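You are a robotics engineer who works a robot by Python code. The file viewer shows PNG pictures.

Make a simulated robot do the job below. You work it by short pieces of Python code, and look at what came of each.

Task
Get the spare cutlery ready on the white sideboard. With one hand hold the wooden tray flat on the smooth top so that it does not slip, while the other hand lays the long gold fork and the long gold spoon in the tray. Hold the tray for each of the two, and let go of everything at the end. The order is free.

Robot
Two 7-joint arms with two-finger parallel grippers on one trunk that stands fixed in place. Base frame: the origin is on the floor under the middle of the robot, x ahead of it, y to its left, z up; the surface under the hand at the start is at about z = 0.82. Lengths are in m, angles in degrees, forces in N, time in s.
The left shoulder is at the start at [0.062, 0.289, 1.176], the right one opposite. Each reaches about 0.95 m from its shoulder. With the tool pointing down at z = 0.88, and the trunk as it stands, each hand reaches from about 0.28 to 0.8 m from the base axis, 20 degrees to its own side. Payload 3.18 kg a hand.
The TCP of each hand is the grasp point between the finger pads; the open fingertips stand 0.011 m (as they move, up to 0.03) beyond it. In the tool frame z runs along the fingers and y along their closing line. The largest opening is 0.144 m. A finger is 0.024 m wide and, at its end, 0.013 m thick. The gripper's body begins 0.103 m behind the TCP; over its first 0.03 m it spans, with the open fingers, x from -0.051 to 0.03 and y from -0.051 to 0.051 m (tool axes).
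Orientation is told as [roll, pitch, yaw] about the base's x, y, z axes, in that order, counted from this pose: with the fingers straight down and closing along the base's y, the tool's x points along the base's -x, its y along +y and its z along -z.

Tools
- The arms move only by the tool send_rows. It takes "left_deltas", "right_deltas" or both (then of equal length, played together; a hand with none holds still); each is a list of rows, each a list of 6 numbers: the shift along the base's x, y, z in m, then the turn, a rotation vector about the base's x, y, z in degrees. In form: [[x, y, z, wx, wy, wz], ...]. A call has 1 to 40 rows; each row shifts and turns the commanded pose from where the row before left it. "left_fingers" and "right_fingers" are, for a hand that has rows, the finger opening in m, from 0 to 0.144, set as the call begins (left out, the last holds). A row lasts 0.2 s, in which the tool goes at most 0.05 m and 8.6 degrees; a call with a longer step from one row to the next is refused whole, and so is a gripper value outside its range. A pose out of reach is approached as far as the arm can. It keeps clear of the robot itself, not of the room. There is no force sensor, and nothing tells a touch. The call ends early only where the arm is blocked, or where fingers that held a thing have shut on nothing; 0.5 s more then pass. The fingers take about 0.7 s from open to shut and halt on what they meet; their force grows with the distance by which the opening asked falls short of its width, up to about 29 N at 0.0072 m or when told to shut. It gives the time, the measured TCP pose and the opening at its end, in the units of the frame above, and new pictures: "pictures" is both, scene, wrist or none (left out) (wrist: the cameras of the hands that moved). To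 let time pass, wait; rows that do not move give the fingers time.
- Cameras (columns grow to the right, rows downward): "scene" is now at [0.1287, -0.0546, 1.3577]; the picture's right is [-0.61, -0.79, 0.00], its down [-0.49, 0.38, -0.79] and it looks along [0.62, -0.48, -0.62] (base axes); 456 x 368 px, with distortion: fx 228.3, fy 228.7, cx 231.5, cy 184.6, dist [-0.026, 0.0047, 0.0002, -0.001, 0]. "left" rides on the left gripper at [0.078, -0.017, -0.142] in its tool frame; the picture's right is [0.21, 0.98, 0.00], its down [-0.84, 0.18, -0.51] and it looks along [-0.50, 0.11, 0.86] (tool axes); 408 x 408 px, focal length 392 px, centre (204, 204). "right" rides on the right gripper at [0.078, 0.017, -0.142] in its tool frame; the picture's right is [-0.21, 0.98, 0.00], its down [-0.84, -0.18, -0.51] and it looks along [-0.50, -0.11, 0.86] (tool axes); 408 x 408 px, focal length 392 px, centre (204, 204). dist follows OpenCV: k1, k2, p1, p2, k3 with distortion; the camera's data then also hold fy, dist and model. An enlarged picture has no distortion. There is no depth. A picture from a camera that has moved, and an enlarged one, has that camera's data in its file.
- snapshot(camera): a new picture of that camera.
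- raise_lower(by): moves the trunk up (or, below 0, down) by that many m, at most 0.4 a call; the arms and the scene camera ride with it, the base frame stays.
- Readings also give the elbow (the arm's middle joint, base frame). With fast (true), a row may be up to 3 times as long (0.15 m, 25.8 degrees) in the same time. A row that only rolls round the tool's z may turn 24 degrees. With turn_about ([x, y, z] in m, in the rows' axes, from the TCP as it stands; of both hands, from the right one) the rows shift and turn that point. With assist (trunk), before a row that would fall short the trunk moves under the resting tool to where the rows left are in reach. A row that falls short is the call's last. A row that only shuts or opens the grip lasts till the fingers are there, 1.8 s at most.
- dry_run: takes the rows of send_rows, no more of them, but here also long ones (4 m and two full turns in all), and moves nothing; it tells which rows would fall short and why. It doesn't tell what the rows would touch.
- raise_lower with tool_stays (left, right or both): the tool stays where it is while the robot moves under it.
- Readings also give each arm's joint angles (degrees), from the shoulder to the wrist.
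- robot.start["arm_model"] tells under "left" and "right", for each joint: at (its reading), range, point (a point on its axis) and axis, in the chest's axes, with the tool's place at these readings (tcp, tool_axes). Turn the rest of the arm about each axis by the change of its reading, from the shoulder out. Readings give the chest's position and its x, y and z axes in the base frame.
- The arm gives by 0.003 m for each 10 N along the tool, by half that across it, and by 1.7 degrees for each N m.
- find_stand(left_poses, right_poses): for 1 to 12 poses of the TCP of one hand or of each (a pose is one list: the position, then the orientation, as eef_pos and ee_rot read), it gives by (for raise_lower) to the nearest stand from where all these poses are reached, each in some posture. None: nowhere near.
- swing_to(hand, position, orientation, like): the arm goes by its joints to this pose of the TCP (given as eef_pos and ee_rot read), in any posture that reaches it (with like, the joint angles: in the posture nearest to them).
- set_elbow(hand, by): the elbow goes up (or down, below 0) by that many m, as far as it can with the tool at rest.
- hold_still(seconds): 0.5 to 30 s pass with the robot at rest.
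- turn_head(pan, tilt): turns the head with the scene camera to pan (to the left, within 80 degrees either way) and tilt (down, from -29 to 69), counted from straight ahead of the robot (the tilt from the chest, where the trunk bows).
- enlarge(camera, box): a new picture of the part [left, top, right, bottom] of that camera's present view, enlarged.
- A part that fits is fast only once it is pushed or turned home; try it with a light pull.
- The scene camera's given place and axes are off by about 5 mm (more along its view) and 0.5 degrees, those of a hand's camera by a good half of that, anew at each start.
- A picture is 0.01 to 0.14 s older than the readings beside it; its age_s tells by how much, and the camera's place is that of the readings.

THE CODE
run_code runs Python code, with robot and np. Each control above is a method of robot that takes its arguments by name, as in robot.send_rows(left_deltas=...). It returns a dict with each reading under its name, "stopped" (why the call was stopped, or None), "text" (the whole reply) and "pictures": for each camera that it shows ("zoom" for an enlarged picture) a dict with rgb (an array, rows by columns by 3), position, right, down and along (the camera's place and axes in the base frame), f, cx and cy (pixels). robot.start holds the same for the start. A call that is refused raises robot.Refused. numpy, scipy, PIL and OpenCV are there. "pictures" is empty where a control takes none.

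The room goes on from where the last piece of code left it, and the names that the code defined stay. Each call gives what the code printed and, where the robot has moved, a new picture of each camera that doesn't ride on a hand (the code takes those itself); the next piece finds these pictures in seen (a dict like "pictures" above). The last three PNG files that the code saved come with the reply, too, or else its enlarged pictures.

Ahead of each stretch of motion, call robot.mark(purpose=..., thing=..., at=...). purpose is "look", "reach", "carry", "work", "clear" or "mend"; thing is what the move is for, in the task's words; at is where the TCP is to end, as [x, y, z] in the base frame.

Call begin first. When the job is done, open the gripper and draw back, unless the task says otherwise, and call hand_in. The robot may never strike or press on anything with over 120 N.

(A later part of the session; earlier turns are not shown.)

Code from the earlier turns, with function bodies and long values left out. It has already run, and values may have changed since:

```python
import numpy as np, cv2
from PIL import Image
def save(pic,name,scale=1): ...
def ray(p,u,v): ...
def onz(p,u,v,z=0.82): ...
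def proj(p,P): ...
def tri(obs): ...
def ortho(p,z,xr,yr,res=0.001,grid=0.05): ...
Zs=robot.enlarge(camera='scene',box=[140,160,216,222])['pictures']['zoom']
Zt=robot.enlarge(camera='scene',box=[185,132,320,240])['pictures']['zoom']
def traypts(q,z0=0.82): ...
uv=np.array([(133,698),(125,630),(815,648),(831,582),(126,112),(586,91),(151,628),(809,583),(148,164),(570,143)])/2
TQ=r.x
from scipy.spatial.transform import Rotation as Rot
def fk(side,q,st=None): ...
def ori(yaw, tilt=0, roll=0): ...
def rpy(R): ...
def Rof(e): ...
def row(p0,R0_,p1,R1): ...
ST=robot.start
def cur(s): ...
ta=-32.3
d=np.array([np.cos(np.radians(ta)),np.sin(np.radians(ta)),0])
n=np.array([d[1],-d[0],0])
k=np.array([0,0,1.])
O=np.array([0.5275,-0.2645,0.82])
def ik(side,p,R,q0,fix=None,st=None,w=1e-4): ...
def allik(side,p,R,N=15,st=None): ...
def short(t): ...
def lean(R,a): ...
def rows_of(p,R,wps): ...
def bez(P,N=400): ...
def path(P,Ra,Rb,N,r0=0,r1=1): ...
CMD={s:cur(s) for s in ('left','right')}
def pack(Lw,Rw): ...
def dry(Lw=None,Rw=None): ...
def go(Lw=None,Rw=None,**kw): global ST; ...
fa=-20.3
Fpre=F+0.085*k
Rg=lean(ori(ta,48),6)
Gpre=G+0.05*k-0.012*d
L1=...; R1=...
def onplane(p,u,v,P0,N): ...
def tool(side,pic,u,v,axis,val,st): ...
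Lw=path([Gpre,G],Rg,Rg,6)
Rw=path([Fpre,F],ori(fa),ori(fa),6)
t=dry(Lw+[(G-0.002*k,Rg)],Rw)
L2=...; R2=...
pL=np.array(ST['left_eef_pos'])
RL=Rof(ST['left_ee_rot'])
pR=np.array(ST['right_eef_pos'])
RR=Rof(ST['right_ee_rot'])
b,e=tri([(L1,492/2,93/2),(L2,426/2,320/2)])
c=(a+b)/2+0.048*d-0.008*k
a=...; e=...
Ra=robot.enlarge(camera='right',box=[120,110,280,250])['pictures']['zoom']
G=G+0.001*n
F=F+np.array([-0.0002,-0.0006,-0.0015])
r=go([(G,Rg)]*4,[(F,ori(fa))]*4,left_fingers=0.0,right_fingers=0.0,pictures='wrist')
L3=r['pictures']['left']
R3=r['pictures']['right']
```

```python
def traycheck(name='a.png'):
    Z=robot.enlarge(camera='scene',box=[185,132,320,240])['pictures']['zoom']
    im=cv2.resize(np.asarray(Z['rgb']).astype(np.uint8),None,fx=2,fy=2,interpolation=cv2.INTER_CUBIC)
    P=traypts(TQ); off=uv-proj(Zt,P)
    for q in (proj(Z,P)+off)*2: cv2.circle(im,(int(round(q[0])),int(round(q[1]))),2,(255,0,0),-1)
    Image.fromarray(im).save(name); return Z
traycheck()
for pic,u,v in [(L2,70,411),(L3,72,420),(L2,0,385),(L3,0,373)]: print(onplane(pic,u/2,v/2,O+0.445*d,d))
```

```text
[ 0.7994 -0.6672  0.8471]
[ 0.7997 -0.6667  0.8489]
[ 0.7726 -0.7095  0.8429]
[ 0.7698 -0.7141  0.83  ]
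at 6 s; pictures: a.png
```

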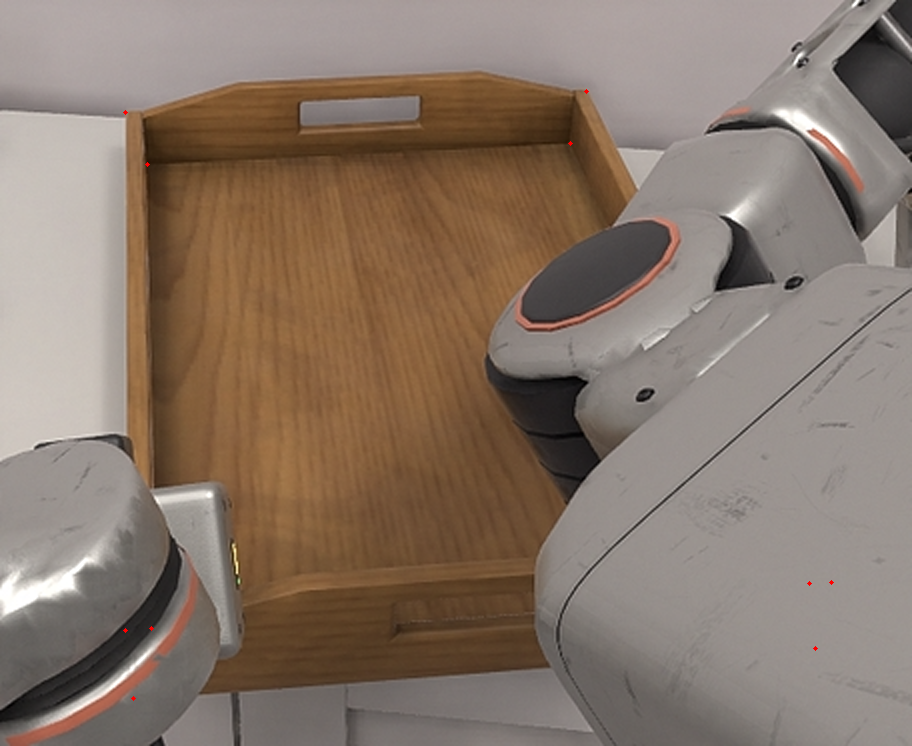

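```python
for pic,u,v in [(L1,0,293),(L1,150,335),(L1,353,397),(L1,345,443),(L2,0,369)]: print(onplane(pic,u/2,v/2,O+0.445*d,d))
P1=O+0.28*d+0.22*n; P1[2]=0.8590
Rw=path([F,F+[0,0,0.13],F+[0.0,0.0,0.12],P1+[0,0,0.10],P1+[0,0,0.08],P1],ori(fa),ori(ta),14,0.15,0.8)
for p,R in Rw:
    print(p,[(round((x-O)@n,3),round(x[2],3)) for x in (p+R@[0.126,0,0.03],p+R@[-0.083,0,0.03])])
for ln in (3,3.5,4,4.5):
    print(ln,dry([(G-0.0025*k,lean(ori(ta,48),ln))],Rw))
q,e=ik('right',P1,ori(ta),ST['right_joint angles']);print(q,fk('right',q)[2][3],fk('left',ST['left_joint angles'])[2][5])
```

```text
[ 0.7551 -0.7372  0.8311]
[ 0.814  -0.6441  0.8297]
[ 0.8974 -0.5122  0.8315]
[ 0.8994 -0.509   0.8668]
[ 0.7705 -0.7128  0.8323]
[ 0.4455 -0.7206  0.8592] [(np.float64(0.456), np.float64(0.829)), (np.float64(0.412), np.float64(0.829))]
[ 0.4457 -0.7205  0.8772] [(np.float64(0.455), np.float64(0.847)), (np.float64(0.412), np.float64(0.847))]
[ 0.4473 -0.7195  0.9012] [(np.float64(0.454), np.float64(0.871)), (np.float64(0.41), np.float64(0.871))]
[ 0.4548 -0.715   0.9286] [(np.float64(0.443), np.float64(0.899)), (np.float64(0.404), np.float64(0.899))]
[ 0.4763 -0.7022  0.9487] [(np.float64(0.417), np.float64(0.919)), (np.float64(0.384), np.float64(0.919))]
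[ 0.5056 -0.6846  0.9559] [(np.float64(0.383), np.float64(0.926)), (np.float64(0.356), np.float64(0.926))]
[ 0.5367 -0.6659  0.9561] [(np.float64(0.347), np.float64(0.926)), (np.float64(0.326), np.float64(0.926))]
[ 0.5676 -0.6474  0.9521] [(np.float64(0.31), np.float64(0.922)), (np.float64(0.297), np.float64(0.922))]
[ 0.5969 -0.6299  0.9441] [(np.float64(0.276), np.float64(0.914)), (np.float64(0.269), np.float64(0.914))]
[ 0.6225 -0.6146  0.931 ] [(np.float64(0.246), np.float64(0.901)), (np.float64(0.245), np.float64(0.901))]
[ 0.6397 -0.6042  0.9106] [(np.float64(0.227), np.float64(0.881)), (np.float64(0.227), np.float64(0.881))]
[ 0.6457 -0.6006  0.8877] [(np.float64(0.221), np.float64(0.858)), (np.float64(0.221), np.float64(0.858))]
[ 0.6466 -0.6001  0.8697] [(np.float64(0.22), np.float64(0.84)), (np.float64(0.22), np.float64(0.84))]
[ 0.6466 -0.6001  0.859 ] [(np.float64(0.22), np.float64(0.829)), (np.float64(0.22), np.float64(0.829))]
3 left hand would fall short: row 1 (row 1: the arm would meet the robot's body; short by 0.002 m and 3.0 degrees; no clear posture reaches the last pose from here; it does with the tool turned by [-9.0, 5.0, -11.0] degrees about the base axes; with assist the robot looks for a place from which the rows are in reach)
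3.5 every row is in reach
4 every row is in reach
4.5 every row is in reach
[ 73.8372   8.3713  59.5924  47.8785  83.8208 123.6195 121.5209] [ 0.4032 -0.3692  1.0731] [ 0.4087 -0.1804  1.032 ]
at 6 s; pictures: scene
```

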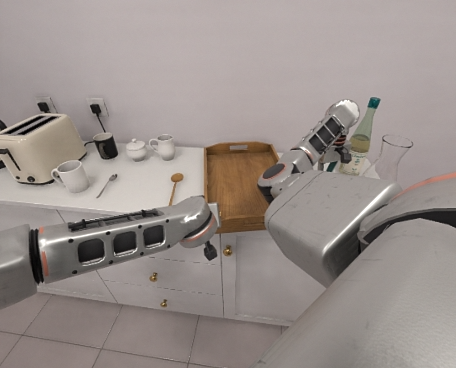

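```python
Gh=G-0.0025*k; Rh=lean(ori(ta,48),4.5)
Rw=Rw[:-1]+[(P1+0.003*k,ori(ta)),(P1,ori(ta))]
robot.mark(purpose='carry',thing='long gold fork',at=[float(x) for x in P1])
r=go([(Gh,Rh)],Rw,pictures='wrist')
L4=r['pictures']['left'];R4=r['pictures']['right'];save(R4,'b.png',2); ST4=ST
Z4=traycheck()
```

```text
None
time_s: 10.1
left_eef_pos: [0.559, -0.2921, 0.8637]
left_ee_rot: [-4.9, -48.1, -28.9]
left_grip_width: 0.0125
left_joint angles: [84.0, -18.7, -104.8, 72.4, -161.7, 66.3, -115.6]
left_elbow: [0.3906, 0.1435, 1.1111]
right_eef_pos: [0.6443, -0.5996, 0.8613]
right_ee_rot: [0.1, 0.2, -32.4]
right_grip_width: 0.0099
right_joint angles: [72.9, 9.2, 56.6, 47.8, 85.6, 126.0, 120.9]
right_elbow: [0.3998, -0.3718, 1.0688]
left joints allow a turn about the tool's z of: [0.0, -290.0]
right joints allow a turn about the tool's z of: [50.0, -290.0]
trunk travel left (down, up): [-0.257, 0.113]
chest position: [0.0415, -0.0009, 1.1772]
chest axes: [[0.9984, 0.0, -0.0559], [0.0, 1.0, -0.0002], [0.0559, 0.0002, 0.9984]]
head pan, tilt: [-37.9, 38.1]
left cmd [ 0.5591 -0.2912  0.8615] [ -6.7082 -47.8042 -27.32  ] err mm [-0.1 -0.9  2.2]
right cmd [ 0.6466 -0.6001  0.859 ] [  0.    0.  -32.3] err mm [-2.3  0.5  2.3]
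at 10 s; pictures: scene, b.png, a.png
```

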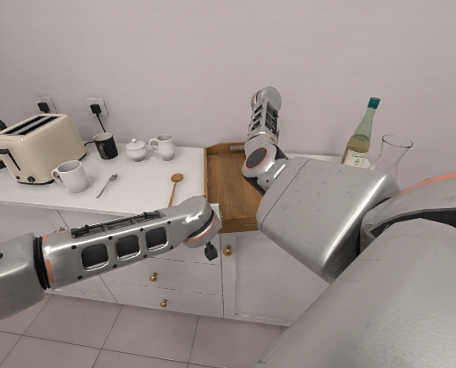

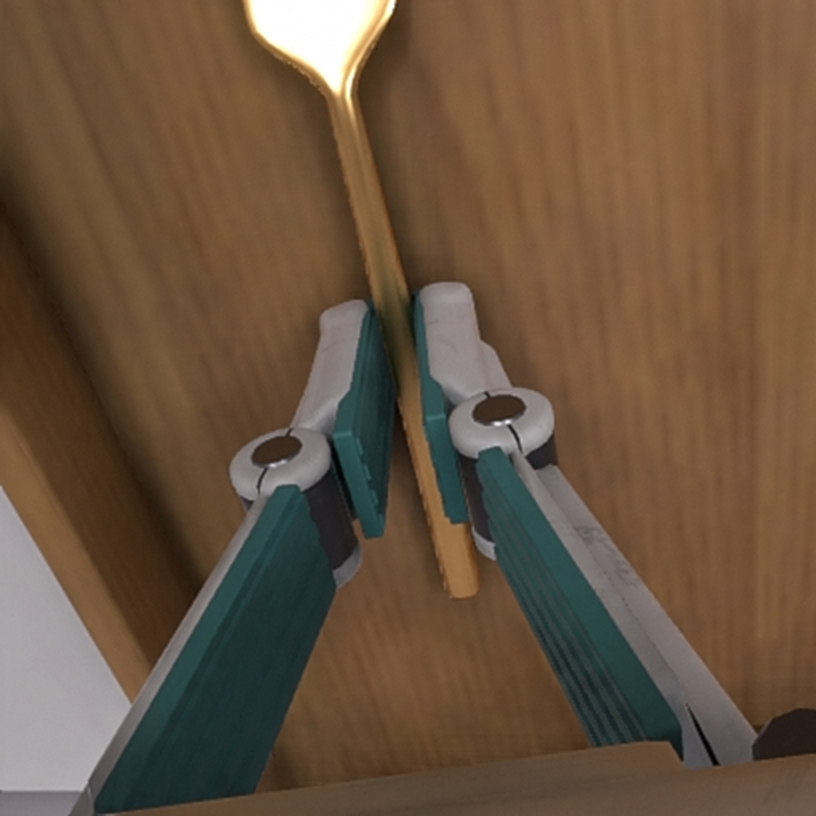

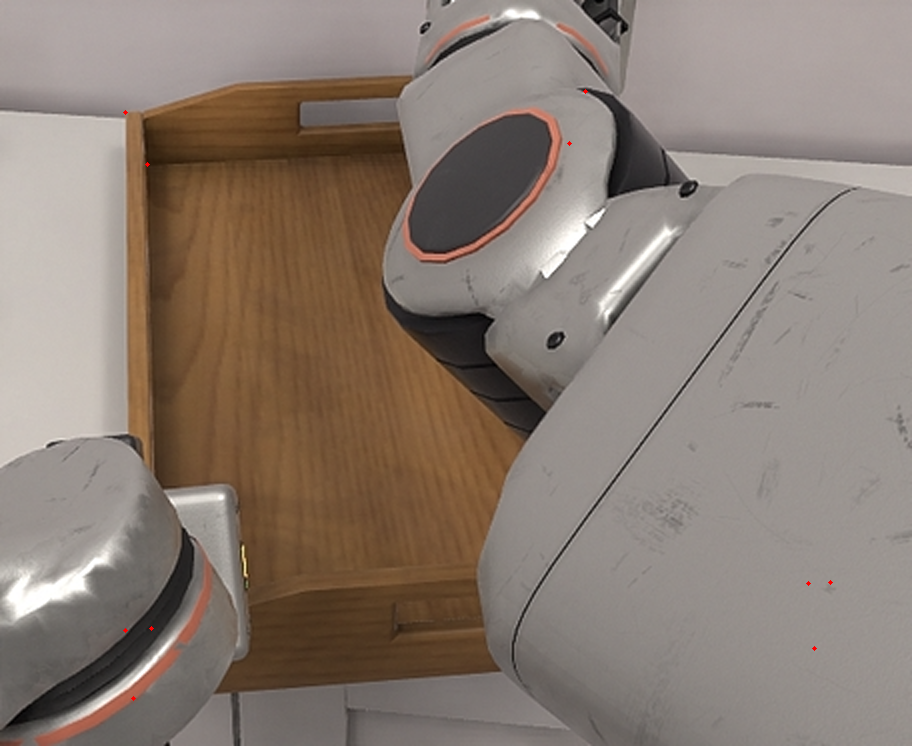

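```python
se=np.array([0.677,-0.2198,0.82]); sa=-35.3; sd=np.array([np.cos(np.radians(sa)),np.sin(np.radians(sa)),0])
def spheres(side,q):
    t,R,P=fk(side,q,ST); S,E,W=P[1],P[3],P[5]; u=(P[2]-P[1]);u/=np.linalg.norm(u); out=[]
    for a in (0.12,0.17,0.22): out.append((*(S+a*u),0.075))
    out.append((*(E*0.8+S*0.2),0.06)); out.append((*E,0.06))
    for a in np.linspace(0,1,6): out.append((*(P[4]*(1-a)+W*a),0.045))
    for a in (0.2,0.14): out.append((*(t-a*R[:,2]),0.06))
    for a in (0.07,0.0): out.append((*(t-a*R[:,2]),0.035))
    out.append((*(t+R@[0.08,0,-0.15]),0.04))
    return np.array(out)
SL=spheres('left',ST['left_joint angles'])
def clear(q):
    A=spheres('right',q); return (np.linalg.norm(A[:,None,:3]-SL[None,:,:3],axis=2)-A[:,None,3]-SL[None,:,3]).min()
qa,e=ik('right',P1+0.10*k,ori(ta),ST['right_joint angles'],st=ST);print(qa,clear(qa),clear(ST['right_joint angles']))
for tilt in (8,14):
  for nm,Rs,q0,j3s in [('flip',ori(sa+180,-tilt),[62,8,-30,50,150,110,8],(0,-15,-25)),('neg',ori(sa,tilt),[74,19,-67,53,78,-101,98],(-40,-70)),('negflip',ori(sa+180,-tilt),[74,19,-67,53,78,-101,-80],(-50,))]:
    Sg=se+0.10*sd-0.03*Rs[:,2]
    for j3 in j3s:
        qb,e=ik('right',Sg+0.10*k,Rs,q0,fix={2:j3},st=ST); qc,e2=ik('right',Sg,Rs,qb,fix={2:j3},st=ST)
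        Q=[qa+(qb-qa)*u for u in np.linspace(0,1,21)]; T=np.array([fk('right',q,ST)[0] for q in Q])
        dev=np.linalg.norm(T-np.linspace(T[0],T[-1],21),axis=1).max()
        print(tilt,nm,qb.round(),round(e,4),qc.round(),round(e2,4),'clear',round(min(clear(q) for q in Q),3),round(clear(qc),3),'dev',round(dev,3),'zmin',T[:,2].min().round(3),'mid',T[10])
```

```text
[ 80.8767   9.6638  53.2397  48.9044  72.4861 139.9767 110.1498] 0.08898208440299629 0.06495912506425294
8 flip [ 72.  -3.  -0.  47. 118. 142. -20.] 0.0 [ 65.  -3.   0.  45. 130. 125.  -7.] 0.0 clear -0.017 -0.038 dev 0.047 zmin 0.95 mid [ 0.7326 -0.4624  0.9784]
8 flip [ 73.   3. -15.  47. 135. 142. -12.] 0.0 [ 66.   3. -15.  45. 146. 125.  -1.] 0.0 clear 0.007 -0.014 dev 0.069 zmin 0.95 mid [ 0.7443 -0.4665  0.9993]
8 flip [ 75.   7. -25.  47. 149. 139.  -6.] 0.0 [ 67.   6. -25.  45. 157. 123.   4.] 0.0 clear 0.026 0.004 dev 0.087 zmin 0.95 mid [ 0.7538 -0.4676  1.0164]
8 neg [  78.   12.  -40.   47.   87. -133.  103.] 0.0 [  70.   11.  -40.   45.   75. -119.   93.] 0.0 clear 0.056 0.03 dev 0.516 zmin 0.95 mid [ 0.8977 -0.4979  1.4279]
8 neg [  88.   18.  -70.   47.  106. -118.  101.] 0.0 [  79.   17.  -70.   45.   96. -106.   94.] 0.0 clear 0.089 0.076 dev 0.572 zmin 0.95 mid [ 0.8823 -0.4559  1.4968]
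8 negflip [  81.   15.  -50.   47.   94. -128.  -78.] 0.0 [  73.   14.  -50.   45.   83. -115.  -86.] 0.0 clear 0.075 0.046 dev 0.535 zmin 0.95 mid [ 0.8926 -0.4869  1.4514]
14 flip [ 67.  -5.  -0.  58. 112. 142. -21.] 0.0 [ 59.  -5.   0.  55. 124. 125.  -8.] 0.0 clear -0.043 -0.048 dev 0.049 zmin 0.949 mid [ 0.7247 -0.474   0.974 ]
14 flip [ 68.   3. -15.  58. 129. 143. -13.] 0.0 [ 60.   2. -15.  55. 140. 126.  -0.] 0.0 clear -0.01 -0.029 dev 0.073 zmin 0.949 mid [ 0.7361 -0.4827  0.9983]
14 flip [ 70.   7. -25.  58. 143. 141.  -5.] 0.0 [ 62.   7. -25.  55. 152. 124.   6.] 0.0 clear 0.015 -0.01 dev 0.094 zmin 0.949 mid [ 0.7462 -0.4864  1.0188]
14 neg [  74.   14.  -40.   58.   84. -135.  107.] 0.0 [  66.   13.  -40.   55.   71. -120.   97.] 0.0 clear 0.053 0.02 dev 0.524 zmin 0.949 mid [ 0.8757 -0.5033  1.4435]
14 neg [  86.   22.  -70.   58.  101. -117.  106.] 0.0 [  77.   21.  -70.   55.   90. -105.  100.] 0.0 clear 0.089 0.073 dev 0.592 zmin 0.949 mid [ 0.8522 -0.4618  1.5255]
14 negflip [  77.   17.  -50.   57.   90. -129.  -73.] 0.0 [  69.   16.  -50.   55.   78. -115.  -81.] 0.0 clear 0.076 0.04 dev 0.547 zmin 0.949 mid [ 0.8679 -0.493   1.4714]
at 10 s; pictures: none, as the robot has not moved
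```

```python
for s in (0.05,0.075):
  for tilt in (42,50,58):
    Rs=ori(sa,tilt); Sl=se+s*sd-0.029*Rs[:,2]+0.011*k
    Rp=ori(-62,tilt); Pl=O+0.09*d+0.055*n+0.022*k-0.029*Rp[:,2]
    print('swap',s,tilt,short(dry([(Gpre,Rg),(Sl+0.06*k,Rs),(Sl,Rs),(Sl+0.07*k,Rs),(Pl+0.06*k,Rp),(Pl,Rp)],None)))
for s,tilt in ((0.085,0),(0.09,0),(0.095,2),(0.10,4),(0.11,6),(0.12,8),(0.12,12),(0.13,14)):
    Rs=ori(sa+180,-tilt); Sg=se+s*sd-0.03*Rs[:,2]
    qc,e2=ik('right',Sg,Rs,[67,6,-25,45,157,123,4],fix={4:158},st=ST)
    P=fk('right',qc,ST)[2]
    t=dry(None,[(P1+0.08*k,ori(ta)),(np.array([0.745,-0.43,0.93]),ori(55)),(Sg+0.08*k,Rs),(Sg,Rs)])
    qd,_=ik('right',Sg,Rs,[75,-10,55,35,85,110,-20],fix={2:55},st=ST)
    print(s,tilt,qc.round(),round(e2,4),P[3],np.linalg.norm(P[5]-P[1]).round(3),'clear',clear(qc).round(3),'| present posture',short(t),clear(qd).round(3),fk('right',qd,ST)[2][3])
```

```text
swap 0.05 42 3:body 0.016
swap 0.05 50 ok
swap 0.05 58 ok
swap 0.075 42 2:body 0.034
swap 0.075 50 3:body 0.032
swap 0.075 58 ok
0.085 0 [ 72.   4. -21.  33. 158. 124.  -0.] 0.0 [ 0.4118 -0.3035  1.0734] 0.689 clear 0.005 | present posture ok -0.028 [ 0.4122 -0.2218  1.0994]
0.09 0 [ 74.   3. -20.  29. 158. 121.   0.] 0.0 [ 0.4146 -0.2998  1.083 ] 0.693 clear 0.008 | present posture ok -0.017 [ 0.4153 -0.2325  1.1051]
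0.095 2 [ 72.   4. -21.  33. 158. 121.   1.] 0.0 [ 0.4119 -0.3034  1.0737] 0.689 clear 0.005 | present posture ok -0.027 [ 0.4123 -0.2222  1.0995]
0.1 4 [ 71.   5. -22.  36. 158. 121.   2.] 0.0 [ 0.4094 -0.3066  1.0658] 0.686 clear 0.004 | present posture ok -0.036 [ 0.4094 -0.2132  1.0947]
0.11 6 [ 71.   5. -22.  35. 158. 119.   3.] 0.0 [ 0.4094 -0.3065  1.0659] 0.686 clear 0.004 | present posture ok -0.036 [ 0.4095 -0.2138  1.0946]
0.12 8 [ 71.   4. -22.  35. 158. 116.   5.] 0.0 [ 0.4095 -0.3063  1.066 ] 0.686 clear 0.004 | present posture ok -0.035 [ 0.4096 -0.2145  1.0944]
0.12 12 [ 67.   7. -26.  45. 158. 118.   7.] 0.0 [ 0.4    -0.3178  1.0415] 0.672 clear 0.005 | present posture ok -0.057 [ 0.3977 -0.1844  1.0791]
0.13 14 [ 67.   7. -26.  44. 158. 115.   9.] 0.0 [ 0.3999 -0.3176  1.0413] 0.672 clear 0.005 | present posture ok -0.058 [ 0.3978 -0.1855  1.0784]
at 10 s; pictures: scene
```

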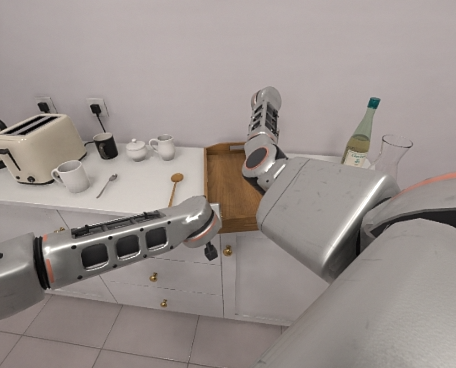

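```python
print('probe',dry(None,[(P1+0.08*k,ori(ta)),(np.array([0.745,-0.43,0.93]),ori(55)),(np.array([0.75,-0.28,0.93]),ori(140)),(np.array([0.55,-0.27,0.88]),ori(140))]))
print('probe both',dry([(Gh,Rh)],[(P1+0.08*k,ori(ta)),(np.array([0.745,-0.43,0.93]),ori(55)),(np.array([0.75,-0.28,0.93]),ori(140)),(np.array([0.55,-0.27,0.88]),ori(140))]))
def ypath(P,y0,y1,t0,t1,N,r0,r1):
    W=path(P,np.eye(3),np.eye(3),N); out=[]
    for i,(p,_) in enumerate(W):
        x=np.clip(((i+1)/N-r0)/(r1-r0),0,1); out.append((p,Rot.from_rotvec(np.cross(k,sd)*-np.radians(t0+(t1-t0)*x)).as_matrix()@ori(y0+(y1-y0)*x)))
    return out
P2=O+0.262*d+0.14*n;P2[2]=0.86
for s,tilt in ((0.09,0),(0.10,4),(0.11,6),(0.11,8),(0.12,8),(0.11,12),(0.12,12),(0.12,16)):
    Rs=ori(sa+180,-tilt); Sg=se+s*sd-0.03*Rs[:,2]; Spre=Sg+0.065*k
    A=ypath([P1,P1+[0.005,0,0.11],[0.72,-0.56,0.93],[0.77,-0.42,0.94],Spre],ta,sa+180,0,tilt,24,0.12,1)
    B=path([Spre,Sg],Rs,Rs,5)
    C=path([Sg,Sg+0.13*k,Sg+0.11*k,P2+0.10*k,P2+0.08*k,P2],Rs,ori(ta+180,-tilt),14,0.15,0.8)
    print(s,tilt,short(dry(None,A+B)),short(dry([(Gh,Rh)],A+B)),short(dry([(Gh,Rh)],A[1::2]+B+C)),[round(float(np.linalg.norm(p-0.251*R[:,2]-[0.0618,-0.2897,1.1763])),3) for p,R in A[::3]])
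```

```text
probe every row is in reach
probe both every row is in reach
0.09 0 ok ok ok [0.665, 0.667, 0.68, 0.691, 0.696, 0.696, 0.693, 0.69]
0.1 4 ok ok ok [0.665, 0.666, 0.676, 0.686, 0.689, 0.689, 0.687, 0.683]
0.11 6 ok ok ok [0.665, 0.665, 0.674, 0.683, 0.687, 0.688, 0.686, 0.684]
0.11 8 ok ok ok [0.665, 0.665, 0.673, 0.68, 0.683, 0.682, 0.68, 0.676]
0.12 8 ok ok ok [0.665, 0.665, 0.673, 0.681, 0.684, 0.686, 0.685, 0.684]
0.11 12 ok ok ok [0.665, 0.664, 0.669, 0.675, 0.675, 0.672, 0.668, 0.662]
0.12 12 ok ok ok [0.665, 0.664, 0.669, 0.675, 0.676, 0.676, 0.673, 0.67]
0.12 16 ok ok ok [0.665, 0.663, 0.666, 0.669, 0.668, 0.665, 0.661, 0.656]
at 10 s; pictures: scene
```

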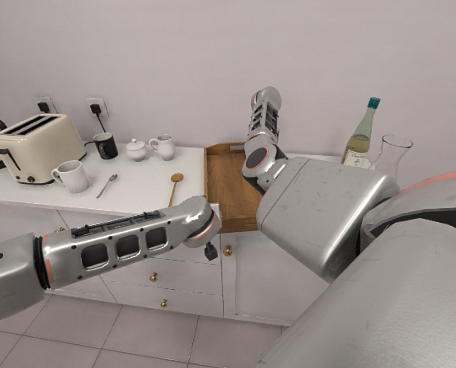

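```python
base=[(P1+0.08*k,ori(ta)),(np.array([0.745,-0.43,0.93]),ori(55)),(np.array([0.75,-0.28,0.93]),ori(140))]
for p in ([0.55,-0.27,0.80],[0.48,-0.22,0.80],[0.42,-0.19,0.79],[0.65,-0.2,0.85],[0.7,-0.2,0.85],[0.7,-0.15,0.85],[0.7,-0.1,0.85],[0.7,-0.05,0.85],[0.65,0.0,0.8],[0.72,-0.25,0.75],[0.68,-0.25,0.65]):
    print(p,dry([(Gh,Rh)],base+[(np.array(p),ori(140))])[:200])
```

```text
[0.55, -0.27, 0.8] every row is in reach
[0.48, -0.22, 0.8] right hand would fall short: row 4 (row 4: the arm would meet the other arm; short by 0.055 m and 0.0 degrees; the last pose is in reach with the trunk moved by -0.1 m; with assist the robot looks for
[0.42, -0.19, 0.79] right hand would fall short: row 4 (row 4: the arm would meet the other arm; short by 0.116 m and 0.0 degrees; no clear posture reaches the last pose from here; it does with the tool turned by [23.0, 
[0.65, -0.2, 0.85] every row is in reach
[0.7, -0.2, 0.85] right hand would fall short: row 4 (row 4: the arm would meet the other arm; short by 0.01 m and 0.0 degrees; another posture of the arm reaches the last pose; with assist the robot looks for a place 
[0.7, -0.15, 0.85] right hand would fall short: row 4 (row 4: the arm would meet the other arm; short by 0.029 m and 0.0 degrees; another posture of the arm reaches the last pose; with assist the robot looks for a place
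[0.7, -0.1, 0.85] right hand would fall short: row 4 (row 4: the arm would meet the other arm; short by 0.081 m and 0.0 degrees; another posture of the arm reaches the last pose; with assist the robot looks for a place
[0.7, -0.05, 0.85] right hand would fall short: row 4 (row 4: the arm would meet the other arm; short by 0.123 m and 0.0 degrees; another posture of the arm reaches the last pose; with assist the robot looks for a place
[0.65, 0.0, 0.8] right hand would fall short: row 4 (row 4: the arm would meet the other arm; short by 0.183 m and 0.0 degrees; another posture of the arm reaches the last pose; with assist the robot looks for a place
[0.72, -0.25, 0.75] right hand would fall short: row 4 (row 4: the arm would meet the other arm; short by 0.058 m and 0.0 degrees; another posture of the arm reaches the last pose; with assist the robot looks for a place
[0.68, -0.25, 0.65] right hand would fall short: row 4 (row 4: the arm would meet the other arm; short by 0.157 m and 0.0 degrees; another posture of the arm reaches the last pose; with assist the robot looks for a place
at 10 s; pictures: scene
```

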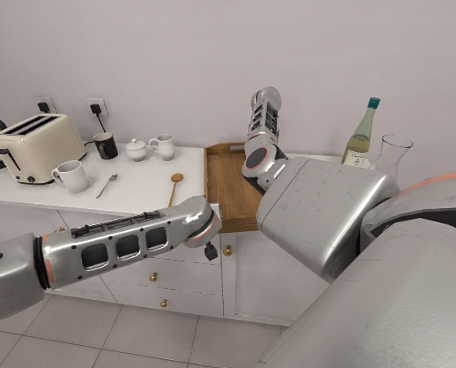

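```python
Pup=P1+0.095*k
robot.mark(purpose='clear',thing='long gold fork',at=[float(x) for x in Pup])
r=robot.send_rows(right_deltas=[[0]*6],right_fingers=0.04); print(r['right_grip_width'],r['stopped'])
if r['right_grip_width']>0.025:
    r=go(None,path([P1,Pup],ori(ta),ori(ta),5),pictures='wrist')
    R5=r['pictures']['right'];save(R5,'b.png',2)
    Rs=ori(sa+180,-7); Sg=se+0.11*sd-0.03*Rs[:,2]; Spre=Sg+0.09*k
    qa=np.array(ST['right_joint angles']); qb,e=ik('right',Spre,Rs,[75,7,-24,40,149,135,-6],fix={2:-24},st=ST)
    print(qb,e)
    for u in np.linspace(0,1,11):
        q=qa+(qb-qa)*u; print(fk('right',q,ST)[0],fk('right',q,ST)[2][3],round(clear(q),3))
```

```text
0.0406 None
None
time_s: 12.3
left_eef_pos: [0.559, -0.2921, 0.8637]
left_ee_rot: [-4.9, -48.0, -29.0]
left_grip_width: 0.0125
left_joint angles: [84.0, -18.7, -104.8, 72.4, -161.7, 66.3, -115.7]
left_elbow: [0.3906, 0.1435, 1.1111]
right_eef_pos: [0.6459, -0.5999, 0.9551]
right_ee_rot: [0.2, 0.1, -32.4]
right_grip_width: 0.0406
right_joint angles: [81.0, 9.2, 54.9, 49.2, 71.9, 138.6, 110.5]
right_elbow: [0.4142, -0.3734, 1.1198]
right joints allow a turn about the tool's z of: [60.0, -320.0]
trunk travel left (down, up): [-0.257, 0.113]
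chest position: [0.0414, -0.0008, 1.1772]
chest axes: [[0.9984, 0.0, -0.0559], [0.0, 1.0, -0.0003], [0.0559, 0.0003, 0.9984]]
head pan, tilt: [-37.9, 38.1]
left cmd [ 0.5591 -0.2912  0.8615] [ -6.7082 -47.8042 -27.32  ] err mm [-0.1 -0.9  2.2]
right cmd [ 0.6466 -0.6001  0.954 ] [  0.    0.  -32.3] err mm [-0.7  0.2  1.1]
[ 76.4597   5.9319 -24.      40.7669 151.8034 133.4336  -4.1704] 3.4523721108512834e-08
[ 0.6453 -0.6003  0.9549] [ 0.4124 -0.3728  1.1187] 0.087
[ 0.6743 -0.5829  0.9741] [ 0.4136 -0.3681  1.119 ] 0.083
[ 0.701  -0.5595  0.9899] [ 0.4146 -0.363   1.1188] 0.079
[ 0.7246 -0.5309  1.0014] [ 0.4157 -0.3575  1.1182] 0.074
[ 0.7445 -0.498   1.0079] [ 0.4165 -0.3516  1.1171] 0.069
[ 0.7602 -0.4621  1.0092] [ 0.4173 -0.3456  1.1155] 0.063
[ 0.771  -0.4245  1.005 ] [ 0.4178 -0.3393  1.1133] 0.057
[ 0.7768 -0.3864  0.9955] [ 0.4182 -0.333   1.1105] 0.05
[ 0.7775 -0.349   0.981 ] [ 0.4182 -0.3267  1.1072] 0.043
[ 0.7731 -0.3137  0.9622] [ 0.4181 -0.3204  1.1033] 0.036
[ 0.7638 -0.2813  0.9398] [ 0.4176 -0.3144  1.0989] 0.029
at 12 s; pictures: scene, b.png
```

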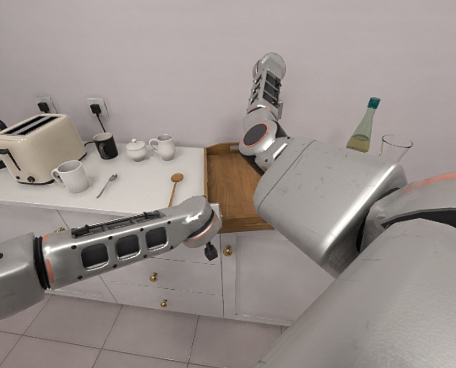

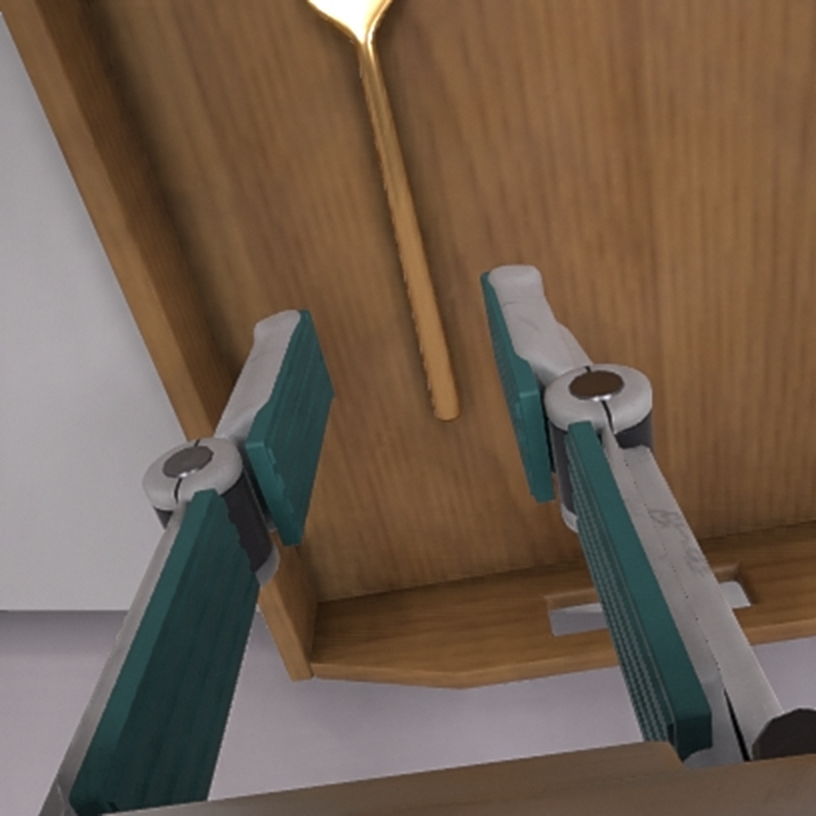

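```python
qb,e=ik('right',Spre,Rs,qb,fix={2:-21},st=ST); print(qb)
robot.mark(purpose='reach',thing='long gold spoon',at=[float(x) for x in Sg])
try:
    r=robot.swing_to(hand='right',position=[float(x) for x in Spre],orientation=[float(x) for x in rpy(Rs)],like=[float(x) for x in qb])
    ST=r; CMD['right']=(Spre,Rs); print(r['stopped'],r['text'],Spre,rpy(Rs))
    R6=robot.snapshot(camera='right')['pictures']['right'];save(R6,'b.png',2)
    L6=robot.snapshot(camera='left')['pictures']['left'];save(L6,'a.png',2)
except robot.Refused as ex: print('refused',ex)
```

```text
[ 76.0557   4.9597 -21.      40.7662 148.1134 134.1079  -5.7439]
None time_s: 15.7
left_eef_pos: [0.559, -0.2921, 0.8637]
left_ee_rot: [-4.7, -48.1, -29.2]
left_grip_width: 0.0121
left_joint angles: [84.0, -18.7, -104.9, 72.4, -161.9, 66.3, -115.6]
left_elbow: [0.3906, 0.1435, 1.1111]
right_eef_pos: [0.7634, -0.2805, 0.94]
right_ee_rot: [-0.1, 6.8, 144.6]
right_grip_width: 0.0406
right_joint angles: [75.6, 3.4, -15.9, 40.7, 142.3, 135.0, -8.3]
right_elbow: [0.4142, -0.3054, 1.0937]
trunk travel left (down, up): [-0.257, 0.113]
chest position: [0.0414, -0.0009, 1.1774]
chest axes: [[0.9984, 0.0, -0.0557], [0.0, 1.0, -0.0002], [0.0557, 0.0002, 0.9984]]
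head pan, tilt: [-37.9, 38.1] [ 0.7638 -0.2813  0.9398] [  0.    7.  144.7]
at 16 s; pictures: scene, b.png, a.png
```

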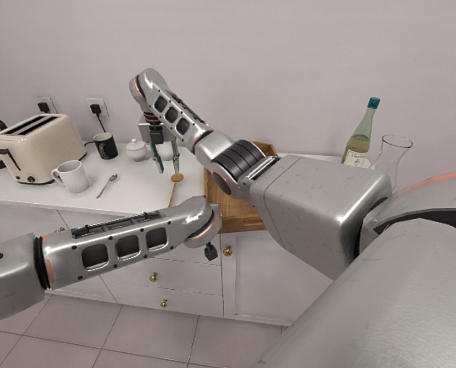

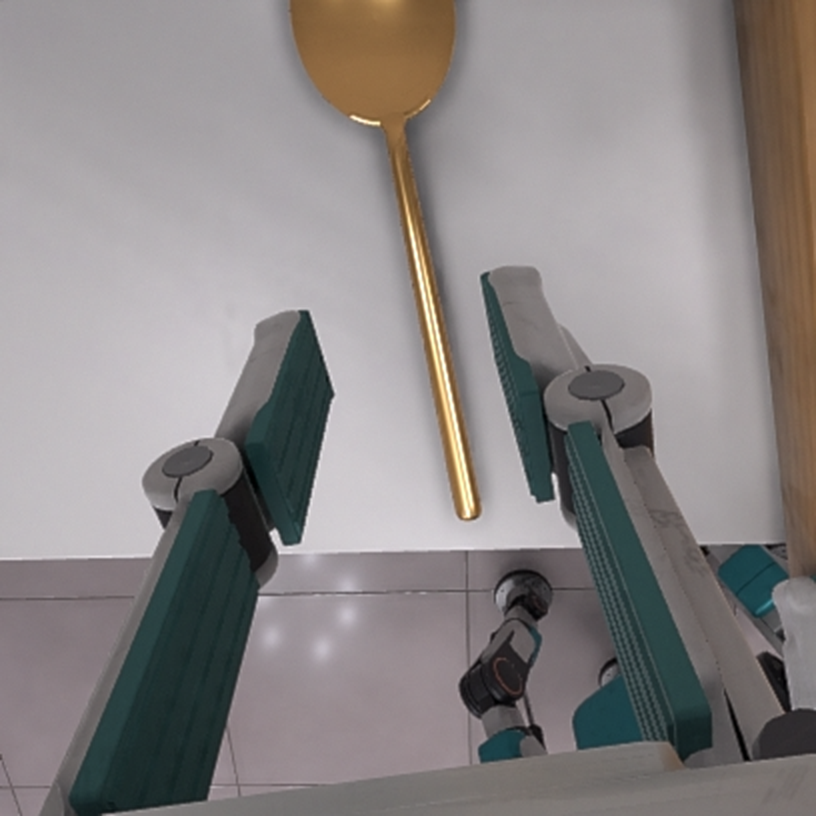

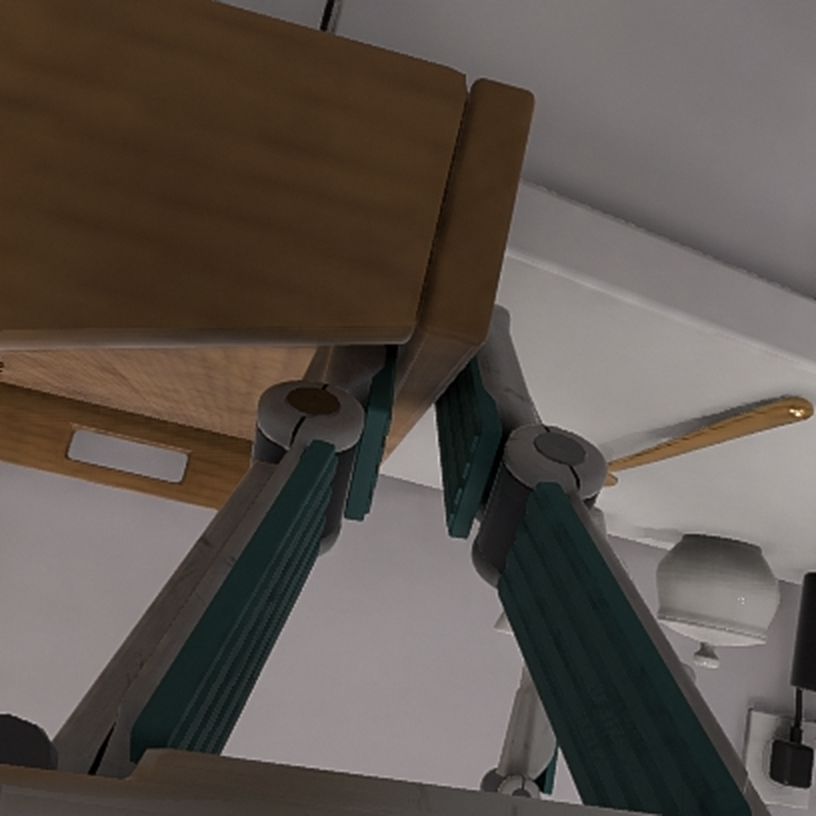

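```python
print(tri([(R6,469/2,518/2),(L1,801/2,291/2),(Zs,345/2,614/2)]),tri([(R6,394/2,126/2),(L1,607/2,385/2),(Zs,430/2,268/2)]))
a=onz(R6,469/2,518/2,0.826); b=onz(R6,394/2,126/2,0.829); print(a,b)
sd=(b-a)*[1,1,0]; sd/=np.linalg.norm(sd); sa=np.degrees(np.arctan2(sd[1],sd[0])); print(sa)
Rs2=ori(sa+180,-7)
tip=a+0.11*sd+0.0015*Rs2[:,1]; tip[2]=0.8215
Sg=tip-0.029*Rs2[:,2]; print(Sg)
Rp=ori(ta+180,-7); P2=O+0.255*d+0.145*n; P2[2]=Sg[2]+0.0115
B=path([Spre,Sg],Rs,Rs2,6)
C=path([Sg,Sg+0.13*k,Sg+0.11*k,P2+0.10*k,P2+0.08*k,P2],Rs2,Rp,15,0.15,0.8)
print(dry(None,B+C))
for p,R in C: print(p,round((p-O)@n,3))
```

```text
(array([ 0.6796, -0.219 ,  0.8244]), [0.0008800509034150169, 0.002453335529452189, 0.0017011882591587662]) (array([ 0.8   , -0.3069,  0.8291]), [0.001093260889139943, 0.0030987252428859714, 0.0021901555903169356])
[ 0.6806 -0.2206  0.826 ] [ 0.7996 -0.3079  0.829 ]
-36.26626108682524
[ 0.7656 -0.2848  0.8503]
every row is in reach
[ 0.7656 -0.2848  0.8605] -0.11
[ 0.7655 -0.285   0.8774] -0.11
[ 0.7648 -0.2866  0.9   ] -0.108
[ 0.7616 -0.2942  0.9258] -0.1
[ 0.7526 -0.3158  0.9453] -0.077
[ 0.74   -0.3457  0.9534] -0.045
[ 0.7265 -0.378   0.9554] -0.01
[ 0.7127 -0.4108  0.9539] 0.025
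[ 0.6993 -0.4429  0.9497] 0.059
[ 0.6866 -0.4731  0.9422] 0.091
[ 0.6757 -0.4991  0.9298] 0.119
[ 0.6684 -0.5165  0.9105] 0.138
[ 0.666  -0.5224  0.8889] 0.144
[ 0.6656 -0.5233  0.872 ] 0.145
[ 0.6656 -0.5233  0.8618] 0.145
at 16 s; pictures: scene
```

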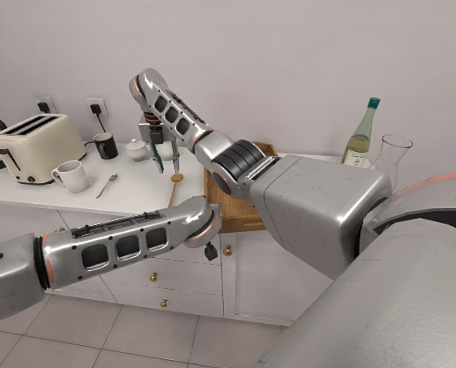

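```python
robot.mark(purpose='reach',thing='long gold spoon',at=[float(x) for x in Sg])
r=go(None,B,pictures='wrist')
R7=r['pictures']['right'];save(R7,'b.png',2)
La=robot.enlarge(camera='left',box=[270,170,408,290])['pictures']['zoom'];save(La,'a.png',2)
print(clear(ST['right_joint angles']))
```

```text
None
time_s: 17.7
left_eef_pos: [0.5591, -0.2921, 0.8636]
left_ee_rot: [-4.7, -48.1, -29.2]
left_grip_width: 0.0121
left_joint angles: [83.9, -18.7, -104.9, 72.3, -161.9, 66.3, -115.6]
left_elbow: [0.3906, 0.1435, 1.1111]
right_eef_pos: [0.7655, -0.2831, 0.8518]
right_ee_rot: [0.0, 6.8, 143.6]
right_grip_width: 0.0406
right_joint angles: [69.4, 0.7, -8.3, 36.7, 142.5, 120.3, -1.1]
right_elbow: [0.407, -0.2887, 1.0564]
right joints allow a turn about the tool's z of: [20.0, -180.0]
trunk travel left (down, up): [-0.257, 0.113]
chest position: [0.0412, -0.0008, 1.1774]
chest axes: [[0.9985, 0.0, -0.0555], [0.0, 1.0, -0.0002], [0.0555, 0.0002, 0.9985]]
head pan, tilt: [-37.9, 38.1]
left cmd [ 0.5591 -0.2912  0.8615] [ -6.7082 -47.8042 -27.32  ] err mm [-0.  -0.9  2.1]
right cmd [ 0.7656 -0.2848  0.8503] [  0.       7.     143.7337] err mm [-0.1  1.7  1.5]
-0.013497955521963492
at 18 s; pictures: scene, b.png, a.png
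```

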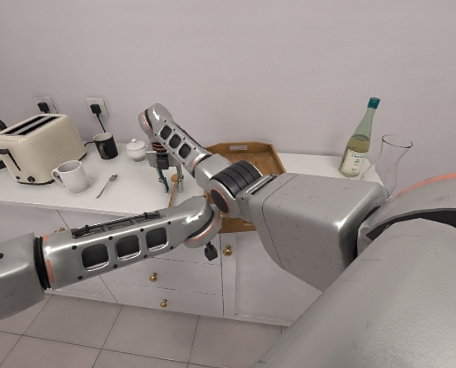

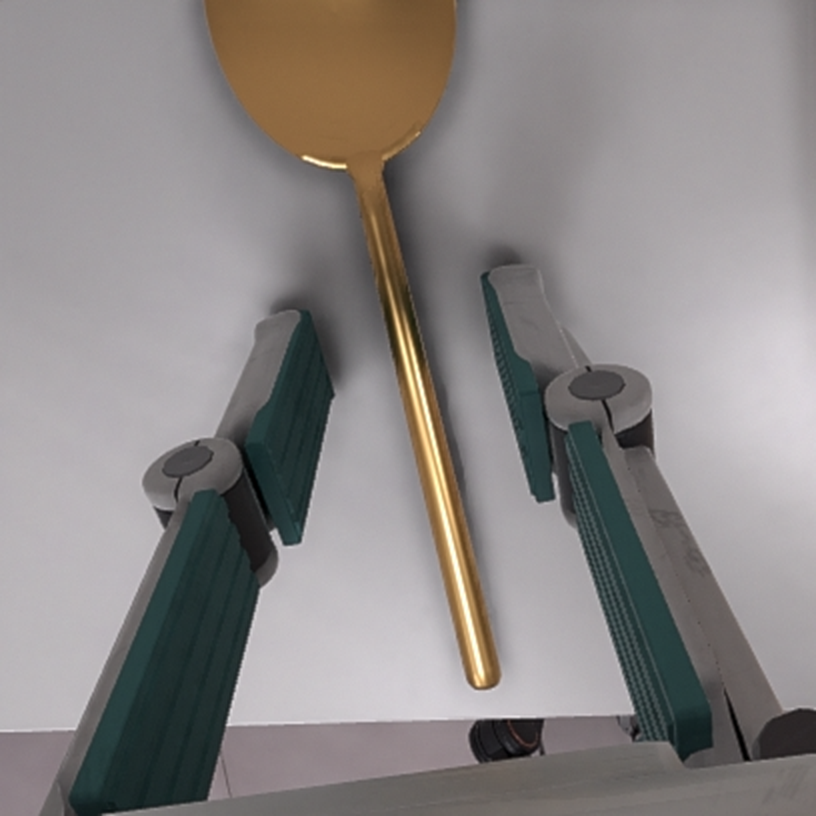

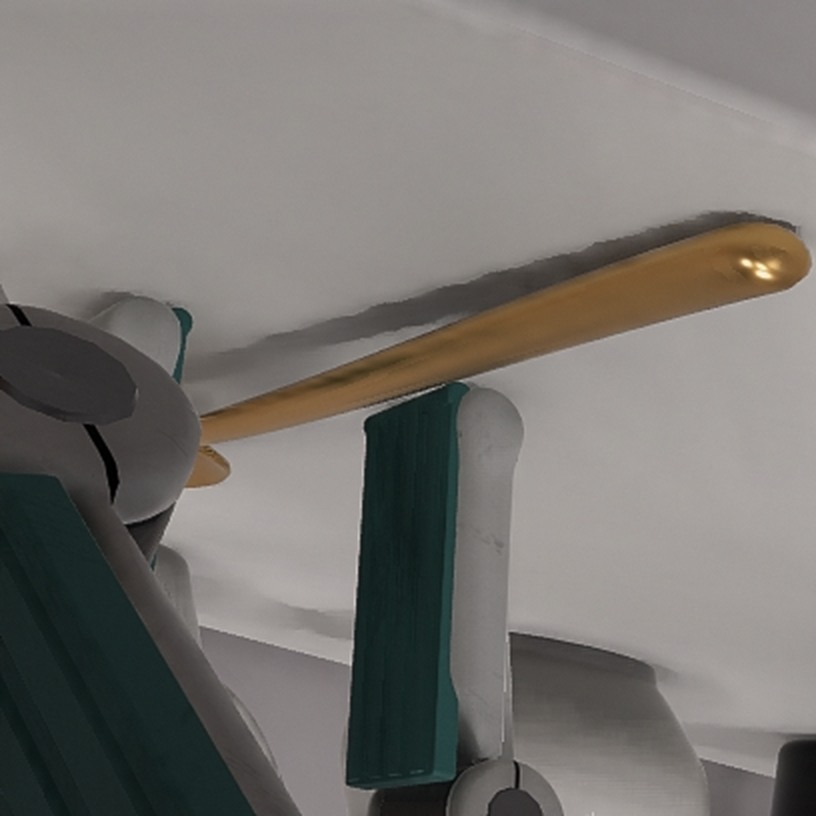

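```python
robot.mark(purpose='reach',thing='long gold spoon',at=[float(x) for x in Sg])
Sg2=Sg+0.0015*Rs2[:,1]
r=go(None,[(Sg2,Rs2)]*3,right_fingers=0.0,pictures='wrist')
R8=r['pictures']['right'];save(R8,'b.png',2); ST8=ST
La=robot.enlarge(camera='left',box=[270,170,408,290])['pictures']['zoom'];save(La,'a.png',2)
```

```text
None
time_s: 18.6
left_eef_pos: [0.5591, -0.2921, 0.8636]
left_ee_rot: [-4.7, -48.1, -29.2]
left_grip_width: 0.0121
left_joint angles: [84.0, -18.7, -104.9, 72.4, -161.9, 66.3, -115.6]
left_elbow: [0.3906, 0.1435, 1.1111]
right_eef_pos: [0.7642, -0.2856, 0.8499]
right_ee_rot: [0.0, 6.8, 143.6]
right_grip_width: 0.0122
right_joint angles: [69.2, 0.8, -8.3, 37.1, 142.4, 120.6, -1.2]
right_elbow: [0.4057, -0.2866, 1.0565]
right joints allow a turn about the tool's z of: [20.0, -180.0]
trunk travel left (down, up): [-0.257, 0.113]
chest position: [0.0414, -0.0009, 1.1774]
chest axes: [[0.9984, 0.0, -0.0557], [0.0, 1.0, -0.0002], [0.0557, 0.0002, 0.9984]]
head pan, tilt: [-37.9, 38.1]
left cmd [ 0.5591 -0.2912  0.8615] [ -6.7082 -47.8042 -27.32  ] err mm [-0.  -0.9  2.1]
right cmd [ 0.7647 -0.286   0.8503] [  0.       7.     143.7337] err mm [-0.5  0.4 -0.4]
at 19 s; pictures: scene, b.png, a.png
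```

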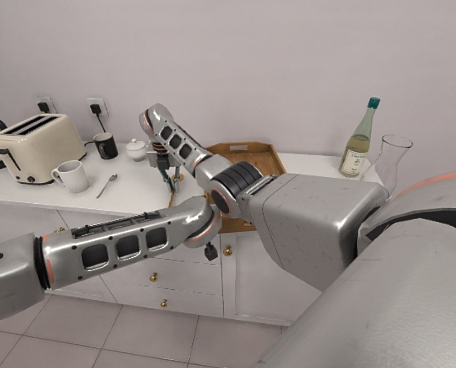

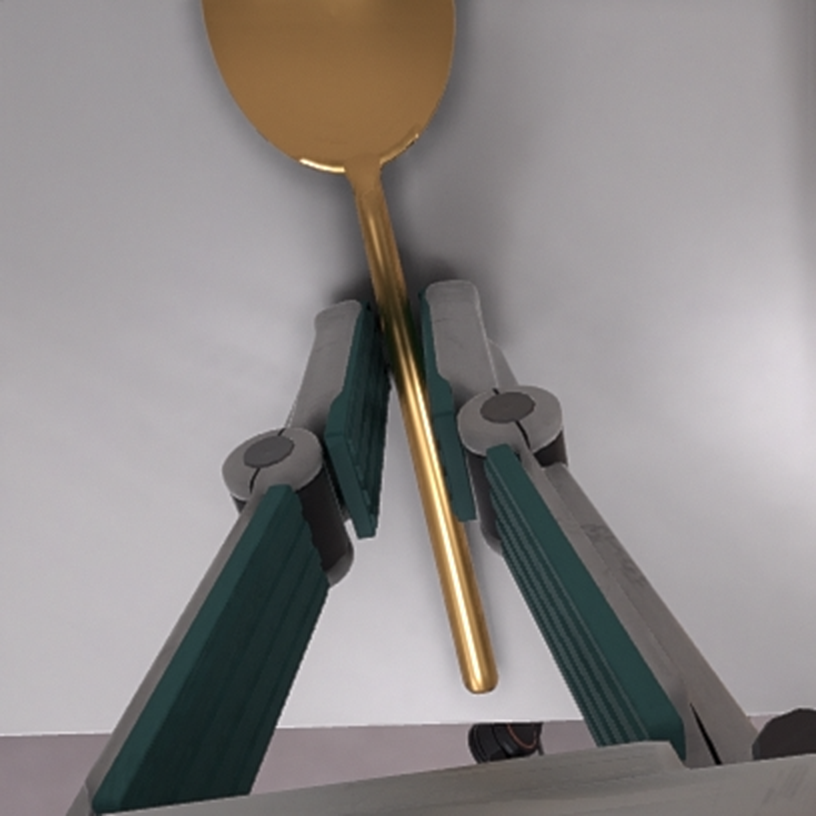

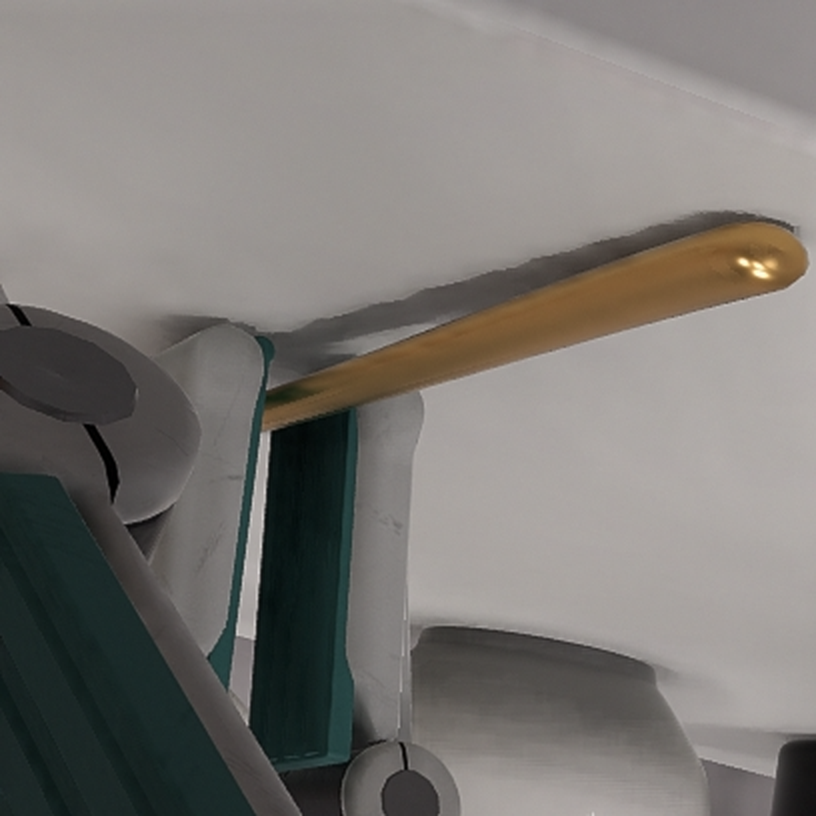

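```python
r=robot.snapshot(camera='right'); print(r['text'])
Ra=robot.enlarge(camera='right',box=[140,110,260,230])['pictures']['zoom'];save(Ra,'b.png',2)
La=robot.enlarge(camera='left',box=[285,200,365,280])['pictures']['zoom'];save(La,'a.png',2)
```

```text
taken
at 19 s; pictures: b.png, a.png
```

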